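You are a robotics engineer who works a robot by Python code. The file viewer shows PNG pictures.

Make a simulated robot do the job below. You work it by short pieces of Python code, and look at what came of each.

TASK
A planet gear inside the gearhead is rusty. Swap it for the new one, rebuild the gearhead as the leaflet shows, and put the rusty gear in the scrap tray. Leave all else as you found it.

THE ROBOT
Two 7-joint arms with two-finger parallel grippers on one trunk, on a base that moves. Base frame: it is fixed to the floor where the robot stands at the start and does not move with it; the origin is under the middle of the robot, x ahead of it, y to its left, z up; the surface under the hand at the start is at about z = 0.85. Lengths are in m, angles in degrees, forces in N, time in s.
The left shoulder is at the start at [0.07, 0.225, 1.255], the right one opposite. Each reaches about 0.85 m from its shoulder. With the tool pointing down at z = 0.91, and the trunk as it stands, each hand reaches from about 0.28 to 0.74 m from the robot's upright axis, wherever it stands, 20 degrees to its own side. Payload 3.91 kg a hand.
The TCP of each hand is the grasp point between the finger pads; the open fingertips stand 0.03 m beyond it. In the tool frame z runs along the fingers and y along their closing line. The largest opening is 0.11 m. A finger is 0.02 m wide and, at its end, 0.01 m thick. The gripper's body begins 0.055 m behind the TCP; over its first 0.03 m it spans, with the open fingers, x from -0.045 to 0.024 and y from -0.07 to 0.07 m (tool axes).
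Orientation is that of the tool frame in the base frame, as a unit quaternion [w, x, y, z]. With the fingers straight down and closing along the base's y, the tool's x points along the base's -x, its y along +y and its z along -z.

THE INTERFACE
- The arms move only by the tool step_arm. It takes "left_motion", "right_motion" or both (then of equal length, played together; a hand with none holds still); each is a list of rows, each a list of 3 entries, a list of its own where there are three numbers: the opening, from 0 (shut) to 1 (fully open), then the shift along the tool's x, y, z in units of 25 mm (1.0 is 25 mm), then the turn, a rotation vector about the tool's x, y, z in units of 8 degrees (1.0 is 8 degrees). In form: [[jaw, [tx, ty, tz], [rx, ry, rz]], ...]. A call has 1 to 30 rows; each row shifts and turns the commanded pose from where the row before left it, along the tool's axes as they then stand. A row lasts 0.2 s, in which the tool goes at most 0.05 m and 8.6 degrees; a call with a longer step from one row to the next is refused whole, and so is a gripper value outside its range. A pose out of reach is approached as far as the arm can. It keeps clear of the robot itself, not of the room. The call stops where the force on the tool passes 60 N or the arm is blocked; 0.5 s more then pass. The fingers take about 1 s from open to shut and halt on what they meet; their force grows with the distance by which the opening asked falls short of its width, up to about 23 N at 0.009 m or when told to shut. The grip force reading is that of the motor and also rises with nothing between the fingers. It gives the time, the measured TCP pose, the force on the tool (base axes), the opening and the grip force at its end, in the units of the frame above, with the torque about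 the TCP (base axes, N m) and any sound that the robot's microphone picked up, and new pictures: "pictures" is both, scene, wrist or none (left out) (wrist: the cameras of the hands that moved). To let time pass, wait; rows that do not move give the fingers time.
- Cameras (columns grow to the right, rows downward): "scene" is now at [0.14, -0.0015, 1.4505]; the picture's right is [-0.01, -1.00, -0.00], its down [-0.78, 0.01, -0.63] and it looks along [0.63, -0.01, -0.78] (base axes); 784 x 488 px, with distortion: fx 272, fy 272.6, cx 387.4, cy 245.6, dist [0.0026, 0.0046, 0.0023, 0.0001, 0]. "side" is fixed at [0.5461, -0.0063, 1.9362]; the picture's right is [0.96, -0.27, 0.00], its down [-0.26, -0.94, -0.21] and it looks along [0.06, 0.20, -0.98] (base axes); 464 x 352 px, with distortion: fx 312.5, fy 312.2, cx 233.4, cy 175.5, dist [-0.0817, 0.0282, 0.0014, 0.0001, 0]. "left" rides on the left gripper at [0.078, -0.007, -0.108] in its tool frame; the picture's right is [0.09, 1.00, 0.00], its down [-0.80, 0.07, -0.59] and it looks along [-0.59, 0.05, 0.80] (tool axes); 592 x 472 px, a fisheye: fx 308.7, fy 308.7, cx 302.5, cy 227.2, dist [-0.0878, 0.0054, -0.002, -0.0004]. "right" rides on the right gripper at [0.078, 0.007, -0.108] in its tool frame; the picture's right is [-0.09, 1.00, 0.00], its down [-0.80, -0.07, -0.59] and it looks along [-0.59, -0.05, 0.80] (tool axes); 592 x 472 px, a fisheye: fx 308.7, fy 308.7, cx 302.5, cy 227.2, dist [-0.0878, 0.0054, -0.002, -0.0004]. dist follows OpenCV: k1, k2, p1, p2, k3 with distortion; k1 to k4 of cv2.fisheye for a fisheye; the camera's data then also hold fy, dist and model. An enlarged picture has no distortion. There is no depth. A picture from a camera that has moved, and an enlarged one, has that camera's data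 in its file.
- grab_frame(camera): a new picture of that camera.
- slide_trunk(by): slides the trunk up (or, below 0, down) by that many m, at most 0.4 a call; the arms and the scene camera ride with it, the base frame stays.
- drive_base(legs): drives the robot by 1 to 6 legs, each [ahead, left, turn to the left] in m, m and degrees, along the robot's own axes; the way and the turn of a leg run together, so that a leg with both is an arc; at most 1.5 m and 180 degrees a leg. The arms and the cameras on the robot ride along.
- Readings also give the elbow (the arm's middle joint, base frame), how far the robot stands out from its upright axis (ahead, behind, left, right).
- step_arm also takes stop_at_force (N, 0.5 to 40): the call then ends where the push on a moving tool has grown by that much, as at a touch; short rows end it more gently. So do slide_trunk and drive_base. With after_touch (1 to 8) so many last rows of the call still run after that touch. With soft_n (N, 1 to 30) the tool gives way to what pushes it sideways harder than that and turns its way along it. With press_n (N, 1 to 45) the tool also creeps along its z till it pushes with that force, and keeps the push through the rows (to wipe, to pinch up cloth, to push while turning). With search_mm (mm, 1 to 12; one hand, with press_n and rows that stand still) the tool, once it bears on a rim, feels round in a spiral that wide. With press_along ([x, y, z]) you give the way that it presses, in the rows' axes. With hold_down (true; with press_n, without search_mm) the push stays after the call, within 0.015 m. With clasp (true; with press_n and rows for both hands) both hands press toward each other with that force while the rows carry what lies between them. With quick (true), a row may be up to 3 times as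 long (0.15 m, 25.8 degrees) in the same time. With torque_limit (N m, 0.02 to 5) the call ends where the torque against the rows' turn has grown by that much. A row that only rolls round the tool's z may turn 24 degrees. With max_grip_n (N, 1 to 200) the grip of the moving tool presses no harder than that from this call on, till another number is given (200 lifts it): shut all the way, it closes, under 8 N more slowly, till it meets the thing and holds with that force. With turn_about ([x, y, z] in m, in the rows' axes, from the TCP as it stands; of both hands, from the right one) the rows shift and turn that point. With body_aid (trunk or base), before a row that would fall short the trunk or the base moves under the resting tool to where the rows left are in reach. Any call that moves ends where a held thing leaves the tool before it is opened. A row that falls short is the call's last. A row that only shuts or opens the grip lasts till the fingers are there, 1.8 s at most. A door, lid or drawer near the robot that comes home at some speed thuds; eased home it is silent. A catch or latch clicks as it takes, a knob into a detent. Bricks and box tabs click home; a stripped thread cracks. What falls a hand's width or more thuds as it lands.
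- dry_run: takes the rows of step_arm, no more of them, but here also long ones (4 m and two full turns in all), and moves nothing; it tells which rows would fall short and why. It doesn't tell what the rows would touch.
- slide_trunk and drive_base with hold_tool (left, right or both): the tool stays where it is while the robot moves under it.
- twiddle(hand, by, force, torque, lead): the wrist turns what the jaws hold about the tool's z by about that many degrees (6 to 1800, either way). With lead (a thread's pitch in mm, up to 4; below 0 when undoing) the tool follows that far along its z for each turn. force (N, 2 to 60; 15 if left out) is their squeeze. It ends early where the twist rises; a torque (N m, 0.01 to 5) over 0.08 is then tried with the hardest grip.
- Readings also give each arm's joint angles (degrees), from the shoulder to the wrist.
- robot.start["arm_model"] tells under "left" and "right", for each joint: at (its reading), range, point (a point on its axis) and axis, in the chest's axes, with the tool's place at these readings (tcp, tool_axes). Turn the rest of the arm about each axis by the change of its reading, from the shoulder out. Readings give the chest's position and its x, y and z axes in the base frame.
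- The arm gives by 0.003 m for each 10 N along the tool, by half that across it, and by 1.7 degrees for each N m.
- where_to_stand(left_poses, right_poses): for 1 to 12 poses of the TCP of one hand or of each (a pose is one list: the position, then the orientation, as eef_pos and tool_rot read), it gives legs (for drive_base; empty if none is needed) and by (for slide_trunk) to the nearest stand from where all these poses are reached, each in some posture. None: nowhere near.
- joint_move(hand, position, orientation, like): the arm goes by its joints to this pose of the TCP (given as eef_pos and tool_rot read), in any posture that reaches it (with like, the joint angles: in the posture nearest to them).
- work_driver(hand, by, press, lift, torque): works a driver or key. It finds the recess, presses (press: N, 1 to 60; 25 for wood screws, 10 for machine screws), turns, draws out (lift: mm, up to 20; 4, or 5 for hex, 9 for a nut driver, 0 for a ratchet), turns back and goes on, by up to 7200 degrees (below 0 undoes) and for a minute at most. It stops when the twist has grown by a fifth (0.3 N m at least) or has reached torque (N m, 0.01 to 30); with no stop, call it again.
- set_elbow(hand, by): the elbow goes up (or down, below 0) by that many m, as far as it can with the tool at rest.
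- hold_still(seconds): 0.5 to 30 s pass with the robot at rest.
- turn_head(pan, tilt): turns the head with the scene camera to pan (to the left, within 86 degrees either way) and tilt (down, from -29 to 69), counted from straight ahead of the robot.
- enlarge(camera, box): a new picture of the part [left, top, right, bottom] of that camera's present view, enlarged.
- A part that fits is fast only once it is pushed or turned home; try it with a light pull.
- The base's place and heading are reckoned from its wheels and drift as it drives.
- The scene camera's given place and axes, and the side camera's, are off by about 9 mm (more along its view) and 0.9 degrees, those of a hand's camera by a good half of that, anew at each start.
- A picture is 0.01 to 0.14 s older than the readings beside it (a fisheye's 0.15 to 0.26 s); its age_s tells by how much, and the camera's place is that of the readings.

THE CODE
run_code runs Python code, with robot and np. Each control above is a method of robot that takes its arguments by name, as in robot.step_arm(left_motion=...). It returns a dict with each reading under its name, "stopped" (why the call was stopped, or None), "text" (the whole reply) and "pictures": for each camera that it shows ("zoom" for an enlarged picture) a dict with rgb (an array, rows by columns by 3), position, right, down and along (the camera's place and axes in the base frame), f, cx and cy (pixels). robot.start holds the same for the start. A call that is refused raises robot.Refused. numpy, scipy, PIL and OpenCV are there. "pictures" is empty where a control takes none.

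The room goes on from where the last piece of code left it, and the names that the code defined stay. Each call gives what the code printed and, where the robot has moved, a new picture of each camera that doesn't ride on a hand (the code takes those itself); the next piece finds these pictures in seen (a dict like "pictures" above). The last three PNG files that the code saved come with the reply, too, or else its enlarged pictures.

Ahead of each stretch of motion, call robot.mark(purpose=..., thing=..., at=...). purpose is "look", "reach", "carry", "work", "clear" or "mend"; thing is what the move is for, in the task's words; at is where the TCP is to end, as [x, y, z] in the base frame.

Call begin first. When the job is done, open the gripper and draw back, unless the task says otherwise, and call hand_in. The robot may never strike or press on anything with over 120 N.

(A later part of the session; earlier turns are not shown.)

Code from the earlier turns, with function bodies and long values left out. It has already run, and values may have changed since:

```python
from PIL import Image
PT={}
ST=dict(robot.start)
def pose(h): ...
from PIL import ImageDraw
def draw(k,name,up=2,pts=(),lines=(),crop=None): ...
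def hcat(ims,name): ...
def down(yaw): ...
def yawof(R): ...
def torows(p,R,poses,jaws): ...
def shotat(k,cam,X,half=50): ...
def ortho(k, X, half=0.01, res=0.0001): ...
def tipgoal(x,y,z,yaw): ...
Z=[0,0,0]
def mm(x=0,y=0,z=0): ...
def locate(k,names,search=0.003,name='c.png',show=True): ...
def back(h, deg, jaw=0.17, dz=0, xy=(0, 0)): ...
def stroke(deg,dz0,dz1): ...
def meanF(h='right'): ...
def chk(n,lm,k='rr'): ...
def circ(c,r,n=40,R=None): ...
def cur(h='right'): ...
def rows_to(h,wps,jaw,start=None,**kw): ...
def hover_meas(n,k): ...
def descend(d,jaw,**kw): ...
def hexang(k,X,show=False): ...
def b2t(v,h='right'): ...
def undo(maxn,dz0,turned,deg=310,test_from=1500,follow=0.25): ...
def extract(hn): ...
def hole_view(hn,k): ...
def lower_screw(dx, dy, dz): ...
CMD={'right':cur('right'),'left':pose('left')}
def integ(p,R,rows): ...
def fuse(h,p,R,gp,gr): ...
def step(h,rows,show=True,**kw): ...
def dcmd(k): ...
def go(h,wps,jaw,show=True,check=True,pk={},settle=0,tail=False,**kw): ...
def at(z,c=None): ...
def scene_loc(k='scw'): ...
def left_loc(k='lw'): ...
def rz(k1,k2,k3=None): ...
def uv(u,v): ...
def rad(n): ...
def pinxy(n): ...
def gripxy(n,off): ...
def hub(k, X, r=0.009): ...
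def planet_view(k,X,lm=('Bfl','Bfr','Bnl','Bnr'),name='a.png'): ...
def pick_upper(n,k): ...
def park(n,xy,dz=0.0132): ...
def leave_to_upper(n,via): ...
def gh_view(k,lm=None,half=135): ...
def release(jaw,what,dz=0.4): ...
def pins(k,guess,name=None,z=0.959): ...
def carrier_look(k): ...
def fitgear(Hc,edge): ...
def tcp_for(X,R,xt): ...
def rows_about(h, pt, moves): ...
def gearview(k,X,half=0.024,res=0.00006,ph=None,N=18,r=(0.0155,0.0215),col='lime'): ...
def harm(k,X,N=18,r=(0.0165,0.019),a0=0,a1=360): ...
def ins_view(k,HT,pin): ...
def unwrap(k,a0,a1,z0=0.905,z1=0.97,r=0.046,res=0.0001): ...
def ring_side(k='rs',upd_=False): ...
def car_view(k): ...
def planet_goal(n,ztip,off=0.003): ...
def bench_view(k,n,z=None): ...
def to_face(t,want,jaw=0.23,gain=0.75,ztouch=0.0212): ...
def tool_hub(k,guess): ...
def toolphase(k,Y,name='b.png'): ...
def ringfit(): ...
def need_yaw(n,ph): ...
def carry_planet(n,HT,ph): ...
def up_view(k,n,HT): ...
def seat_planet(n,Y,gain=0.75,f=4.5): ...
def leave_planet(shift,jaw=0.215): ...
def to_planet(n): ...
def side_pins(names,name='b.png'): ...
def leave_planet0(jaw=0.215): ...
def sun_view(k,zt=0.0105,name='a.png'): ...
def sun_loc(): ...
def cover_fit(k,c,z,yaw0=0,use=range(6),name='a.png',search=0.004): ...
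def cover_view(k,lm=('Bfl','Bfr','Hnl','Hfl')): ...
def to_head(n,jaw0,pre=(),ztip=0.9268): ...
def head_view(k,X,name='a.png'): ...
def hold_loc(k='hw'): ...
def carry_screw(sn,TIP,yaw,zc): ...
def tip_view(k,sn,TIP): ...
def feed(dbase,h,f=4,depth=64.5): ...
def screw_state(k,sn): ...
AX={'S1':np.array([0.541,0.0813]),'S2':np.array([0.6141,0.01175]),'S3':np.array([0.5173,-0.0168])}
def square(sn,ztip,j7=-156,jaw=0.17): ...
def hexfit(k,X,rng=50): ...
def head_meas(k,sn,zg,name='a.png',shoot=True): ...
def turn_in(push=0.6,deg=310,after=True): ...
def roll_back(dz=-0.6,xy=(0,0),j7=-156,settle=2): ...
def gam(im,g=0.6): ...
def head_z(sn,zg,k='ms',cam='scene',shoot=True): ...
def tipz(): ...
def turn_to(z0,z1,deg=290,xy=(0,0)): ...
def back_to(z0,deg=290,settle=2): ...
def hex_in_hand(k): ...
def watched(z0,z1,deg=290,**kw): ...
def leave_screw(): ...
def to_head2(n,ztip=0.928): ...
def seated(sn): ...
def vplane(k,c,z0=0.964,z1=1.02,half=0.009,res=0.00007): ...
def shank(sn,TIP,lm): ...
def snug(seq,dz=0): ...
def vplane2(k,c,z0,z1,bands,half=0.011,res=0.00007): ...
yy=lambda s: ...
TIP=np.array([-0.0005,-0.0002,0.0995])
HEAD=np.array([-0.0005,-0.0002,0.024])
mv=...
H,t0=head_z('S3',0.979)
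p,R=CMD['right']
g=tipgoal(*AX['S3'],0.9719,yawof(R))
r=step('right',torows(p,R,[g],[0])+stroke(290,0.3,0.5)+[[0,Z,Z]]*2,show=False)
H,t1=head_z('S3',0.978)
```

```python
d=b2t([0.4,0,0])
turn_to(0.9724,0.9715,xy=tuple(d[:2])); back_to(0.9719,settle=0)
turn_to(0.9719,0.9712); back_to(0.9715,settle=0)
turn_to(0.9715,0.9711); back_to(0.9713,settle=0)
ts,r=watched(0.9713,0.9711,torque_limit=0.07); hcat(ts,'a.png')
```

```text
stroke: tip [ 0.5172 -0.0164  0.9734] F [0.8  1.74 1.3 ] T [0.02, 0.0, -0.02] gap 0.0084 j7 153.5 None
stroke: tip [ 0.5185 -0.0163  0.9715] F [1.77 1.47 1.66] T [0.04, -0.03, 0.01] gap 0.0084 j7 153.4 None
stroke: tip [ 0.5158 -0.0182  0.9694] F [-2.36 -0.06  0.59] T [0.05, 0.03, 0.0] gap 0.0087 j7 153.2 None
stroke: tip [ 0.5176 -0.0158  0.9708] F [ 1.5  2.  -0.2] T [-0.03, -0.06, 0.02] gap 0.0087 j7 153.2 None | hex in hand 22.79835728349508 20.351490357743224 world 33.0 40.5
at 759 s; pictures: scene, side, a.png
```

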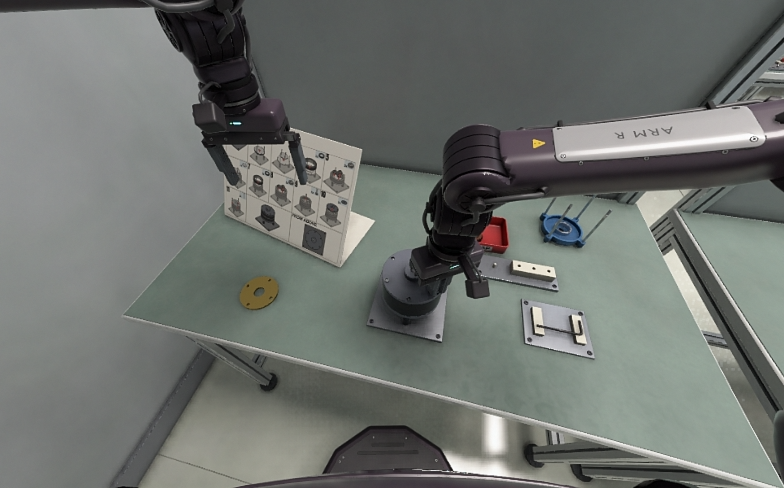

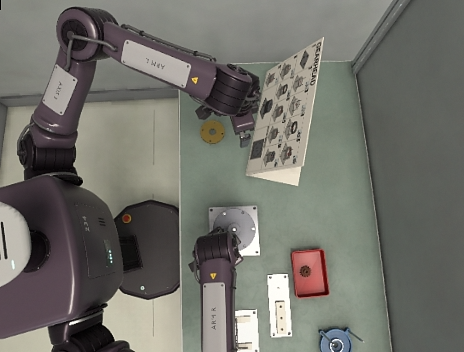

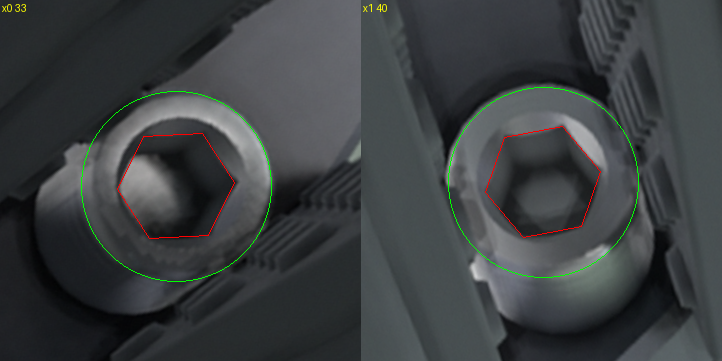

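```python
back_to(0.9713,settle=0); step('right',[[0,Z,Z]],show=False)
ts=[snug((4,12,18)+(20,)*8+(16,10,5))]; ts.append(snug((6,12,12,6))); hcat(ts,'a.png')
```

```text
turned 225 T [-0.03, 0.02, 0.04] F [-0.5, 0.7, 1.4] j7 88.9 hex in hand 49.9 world 15.0 None
turned 36 T [-0.05, -0.04, 0.04] F [2.4, -1.1, 1.9] j7 124.8 hex in hand 22.7 world 12.0 None
at 769 s; pictures: scene, side, a.png
```

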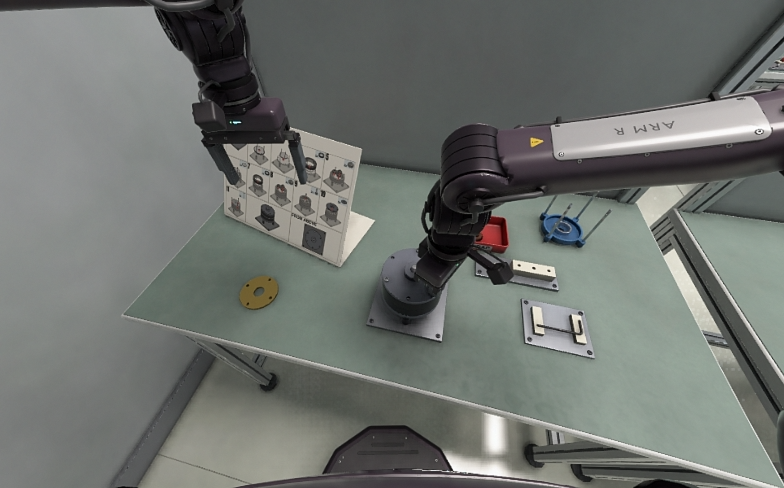

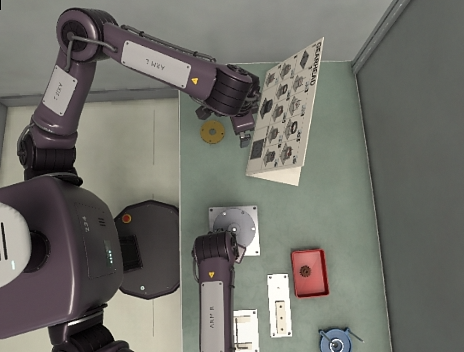

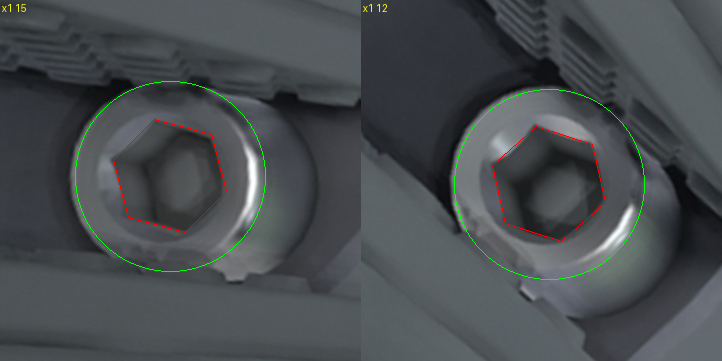

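```python
p,R=CMD['right']; robot.mark(purpose='clear',thing='gearhead',at=[0.47,-0.22,1.14])
step('right',[[0.17,Z,Z],[0.17,mm(z=-3),Z]],show=False)
p,R=CMD['right']; y0=yawof(R)
r=go('right',[(np.r_[p[:2],1.07],R),(np.array([0.47,-0.22,1.14]),down(y0+50))],([0,0.3,1],[0.17,0.17,1.0]),settle=2)
tl=[]
for sn in('S1','S2','S3'): tl.append(seated(sn))
o=Image.new('RGB',(441*3,441*3))
for j,rw in enumerate(tl):
    for i,t in enumerate(rw): o.paste(t,(441*i,441*j))
o.save('a.png')
shotat('f_sc','scene',at(0.93),48); shotat('f_l','left',at(0.93),62); hcat([gam(draw('f_sc',None,1.2),0.8),gam(draw('f_l',None,1.25),0.8)],'b.png')
shotat('f_t','scene',[0.66,-0.24,0.87],85); draw('f_t','c.png',1.8)
```

```text
t=772.8 right tip [ 0.4694 -0.2207  1.1102] yaw 99.2 z [-0.0028 -0.0002 -1.    ] gap 0.1099 gf 0.0 F [-0.3, -1.0, 0.3] T [-0.01, -0.02, -0.02] q [ 165   60 -145  127  -84   33   43]
  > left_mean force: [0.09, 0.04, 0.12]
  > right_mean force: [0.26, -0.11, -0.21]
   cmd tip [ 0.4699 -0.2201  1.11  ] z [-0.0003 -0.     -1.    ] yaw 99.1
S1 head top [0.5409 0.0814 0.9742] hex 22.5
S2 head top [0.6143 0.0117 0.9743] hex 18.0
S3 head top [ 0.5171 -0.017   0.9746] hex 15.0
at 773 s; pictures: scene, side, a.png, b.png, c.png
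```

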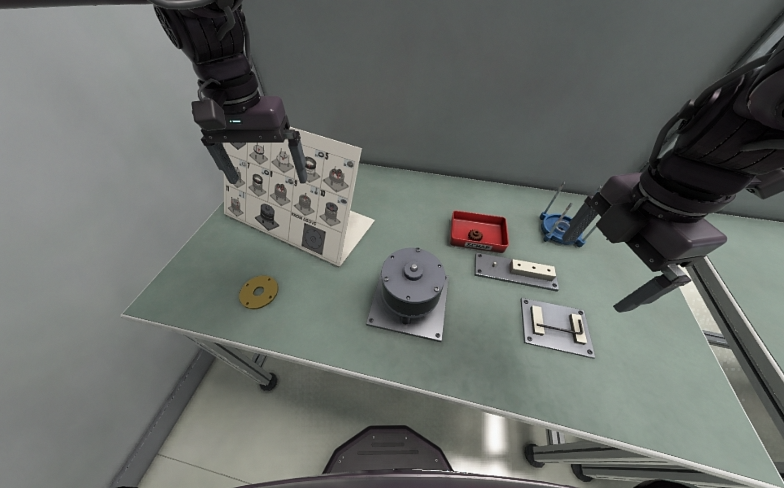

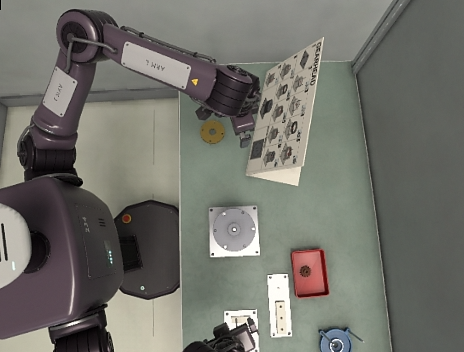

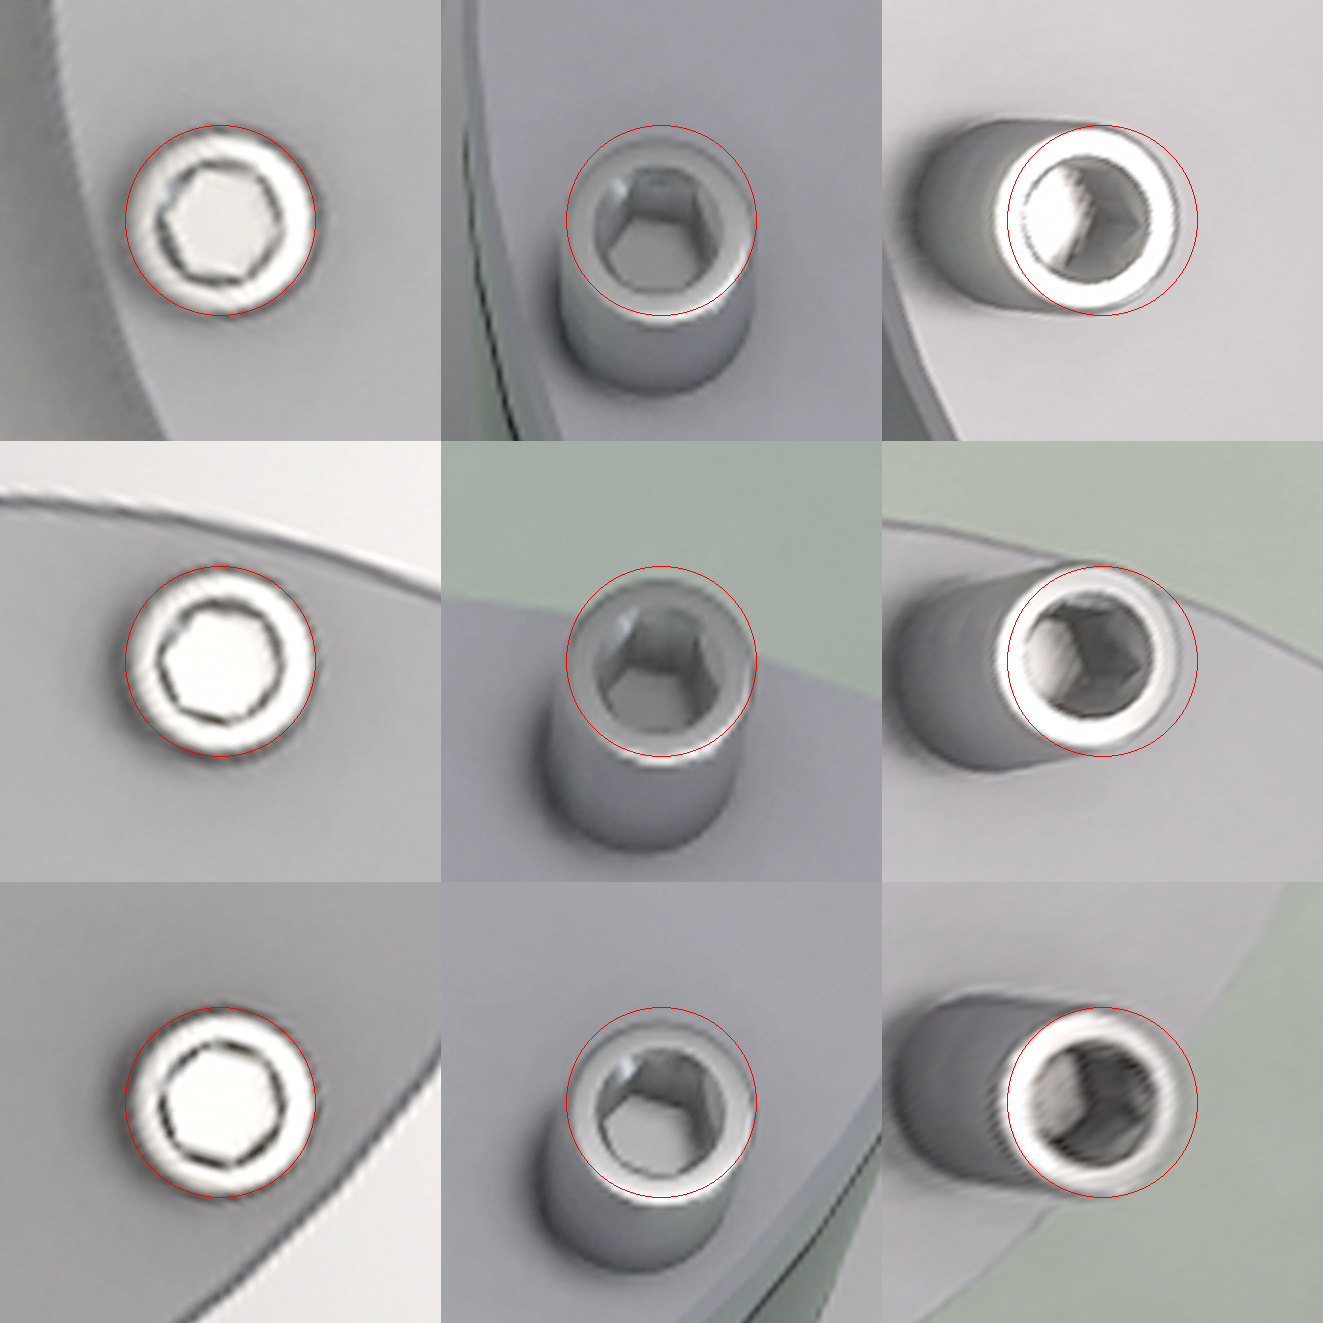

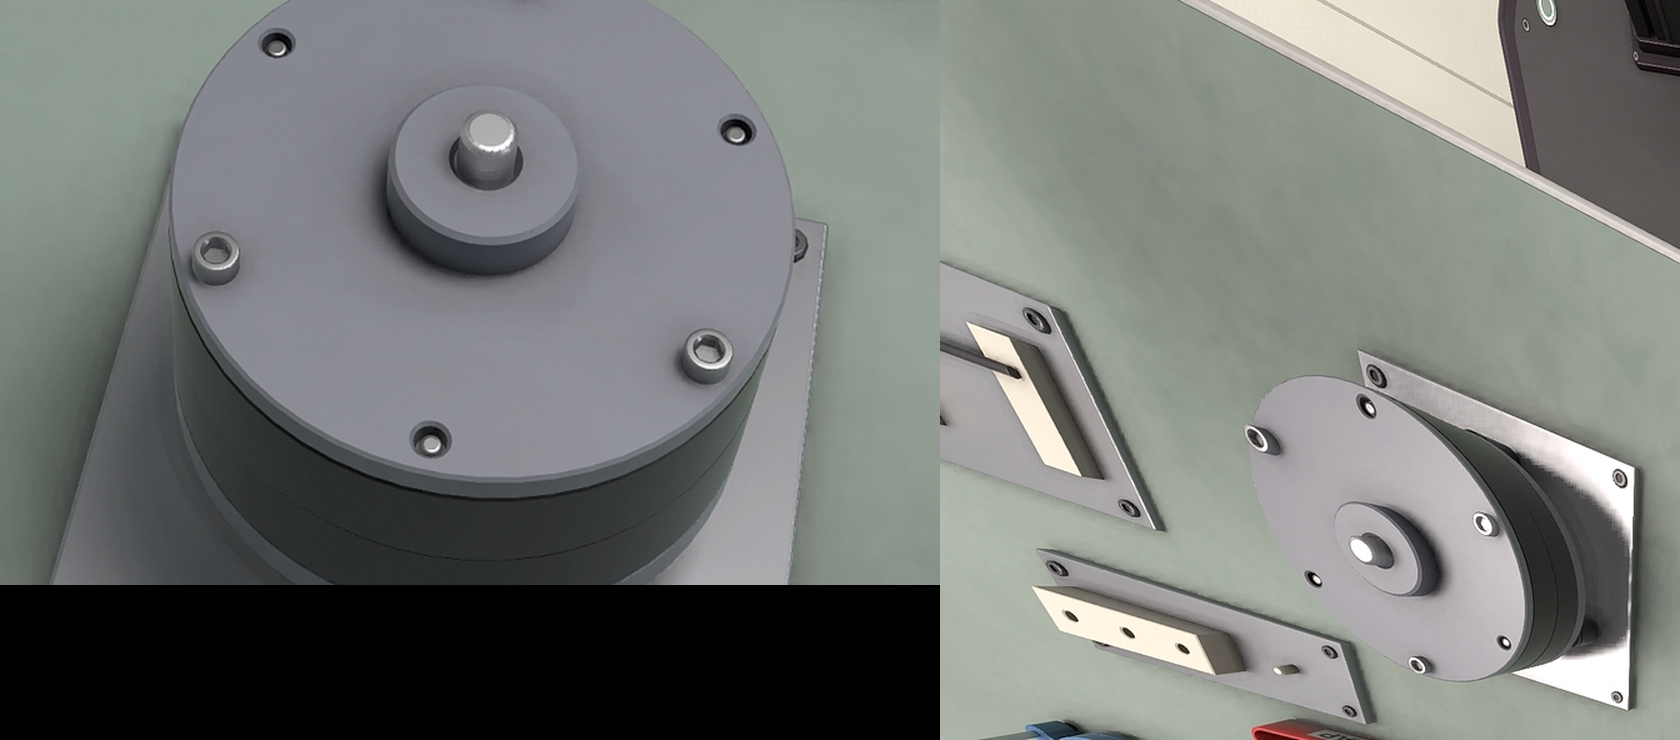

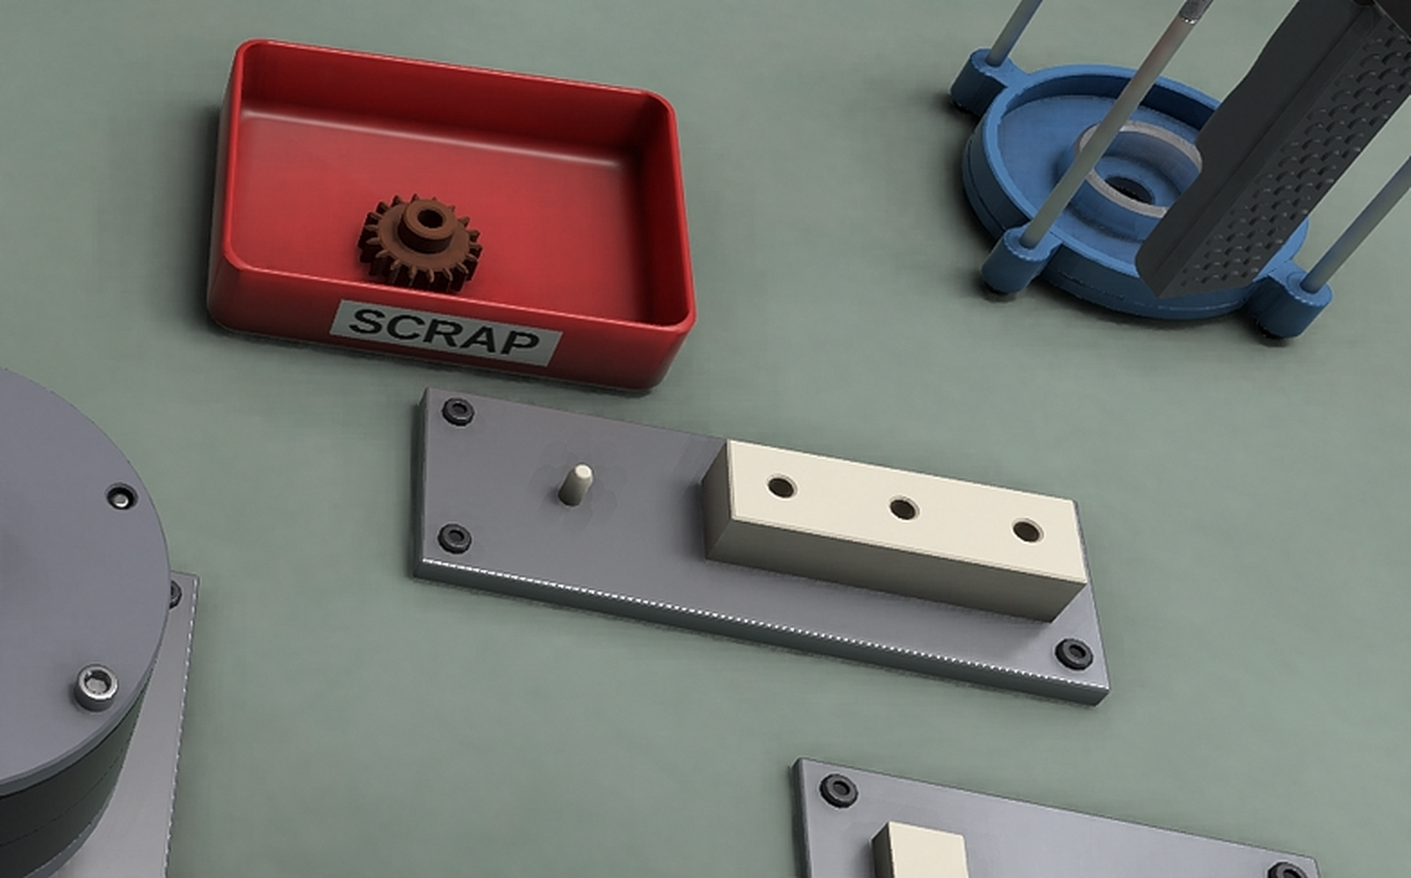

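```python
s0=robot.start['pictures']['side']['rgb']; s1=robot.grab_frame(camera='side')['pictures']['side']['rgb']
hcat([Image.fromarray(s[20:352,150:400]).resize((750,996),Image.LANCZOS) for s in(s0,s1)],'a.png')
rowsI=[]
for k in('sc1','sc1b','l1','l2','f_sc','f_l'):
    tl=[]
    for sn in('S1','S2','S3'):
        t=gam(Image.fromarray(ortho(k,np.r_[AX[sn],0.9755],0.012,0.0001))); d=ImageDraw.Draw(t); n=t.width//2; d.ellipse([n-47,n-47,n+47,n+47],outline='red'); d.text((2,2),k+' '+sn,fill='yellow'); tl.append(t)
    rowsI.append(tl)
o=Image.new('RGB',(241*6,241*3))
for j,rw in enumerate(rowsI):
    for i,t in enumerate(rw): o.paste(t,(241*j,241*i))
o.save('b.png')
hcat([gam(draw('sc1',None,1.1),0.8),gam(draw('f_sc',None,1.1),0.8)],'c.png')
```

```text
at 773 s; pictures: a.png, b.png, c.png
```

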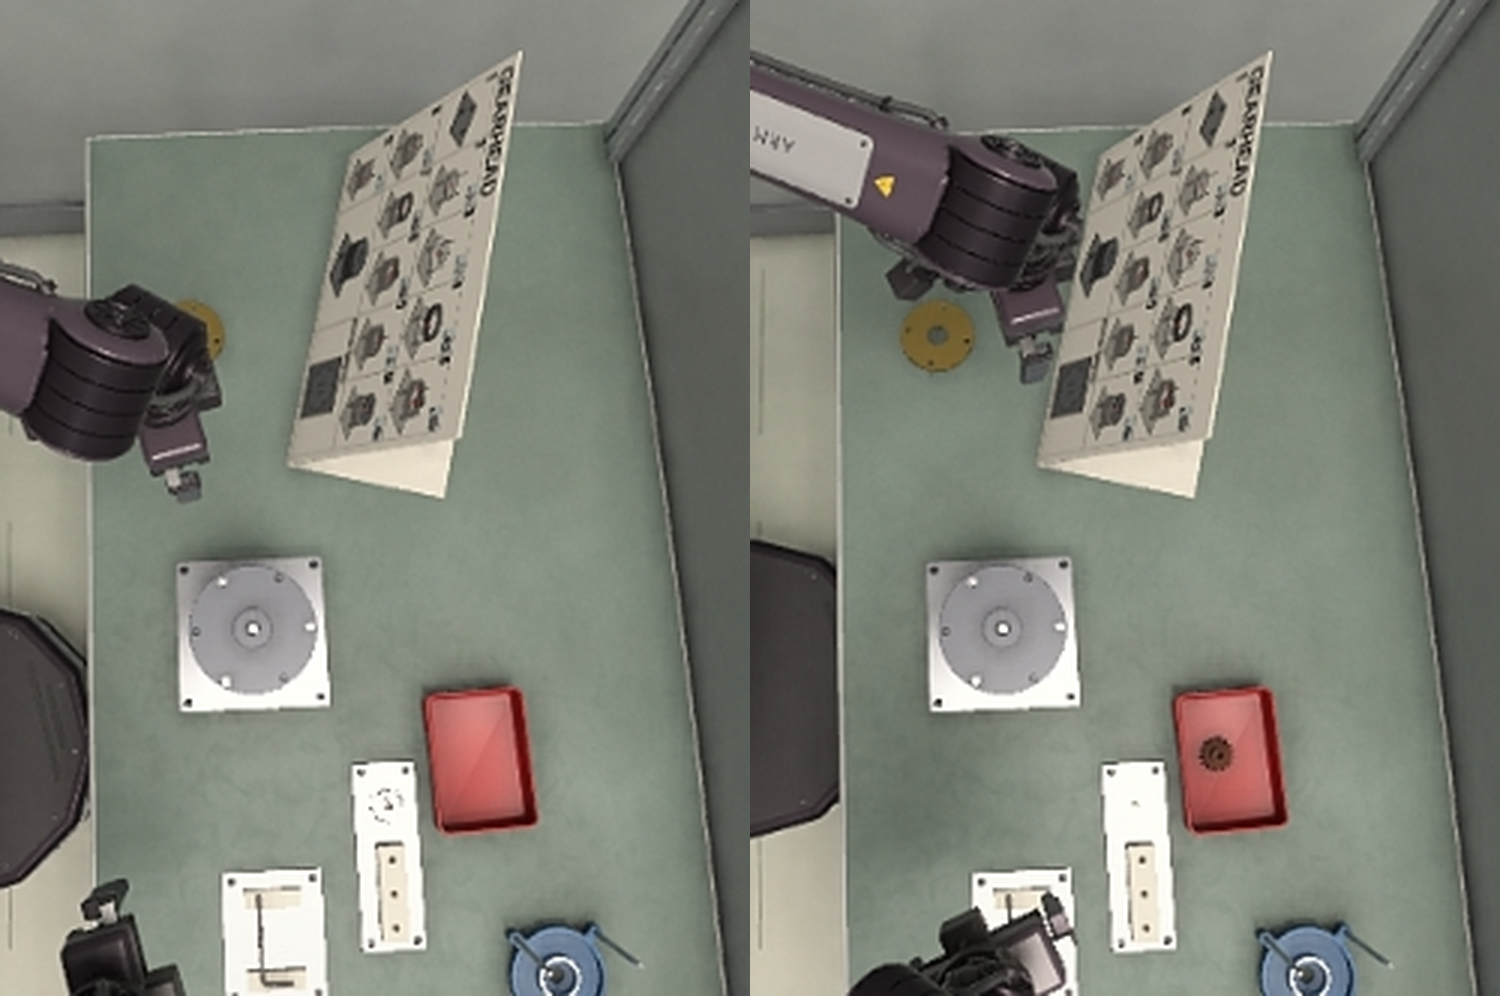

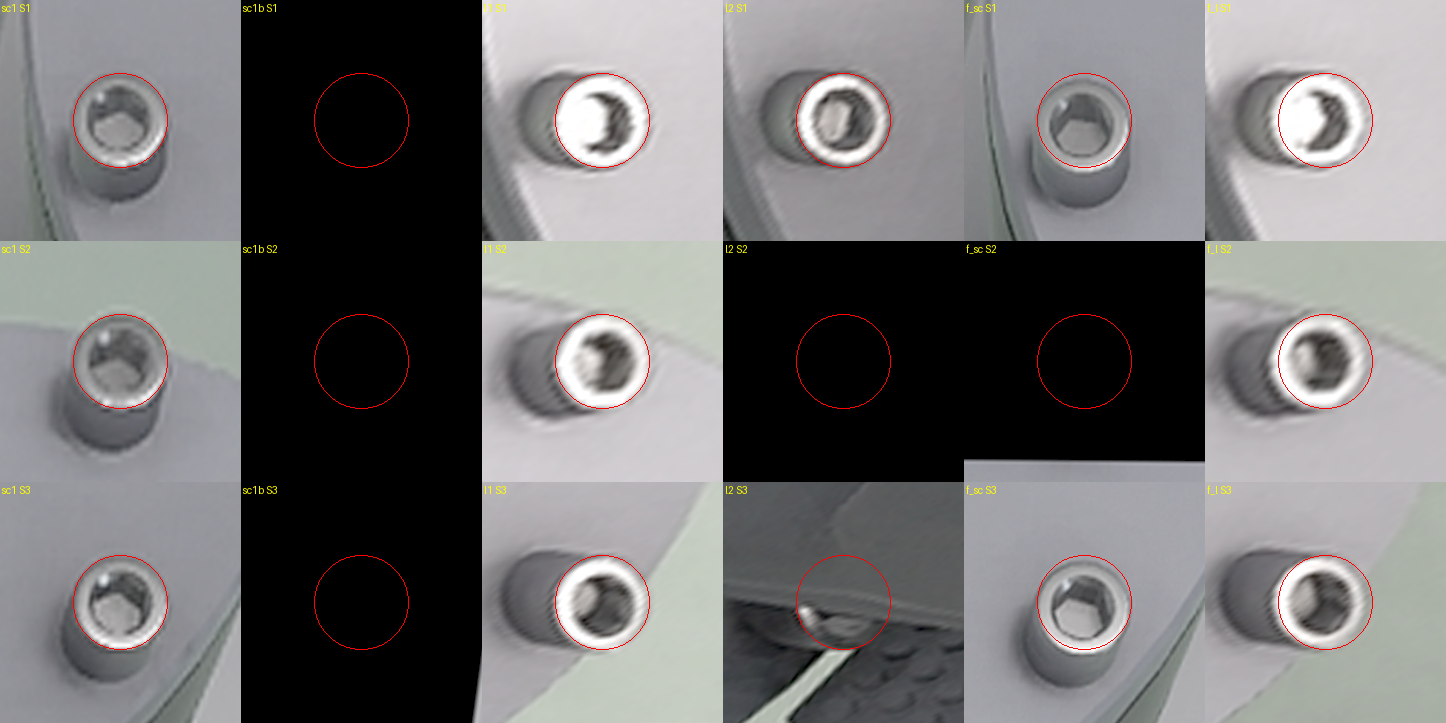

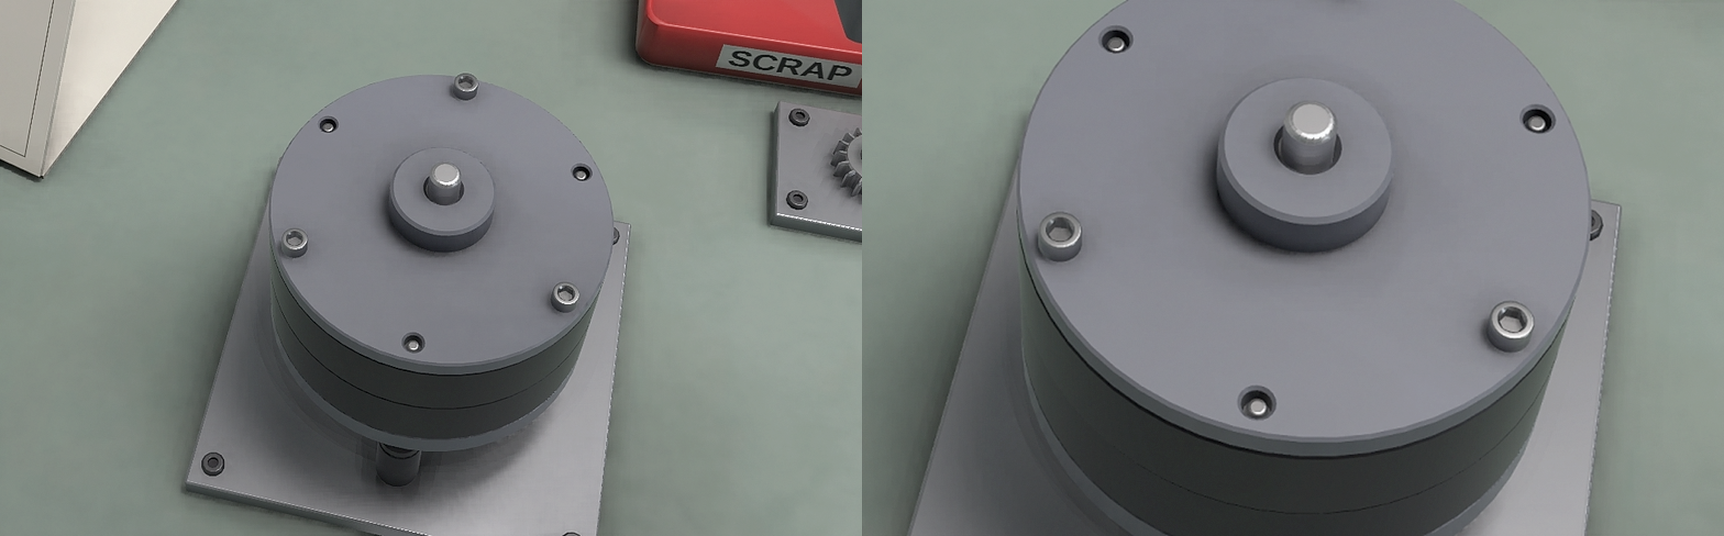

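Request:
hand_in()

```text
Handed in.
```

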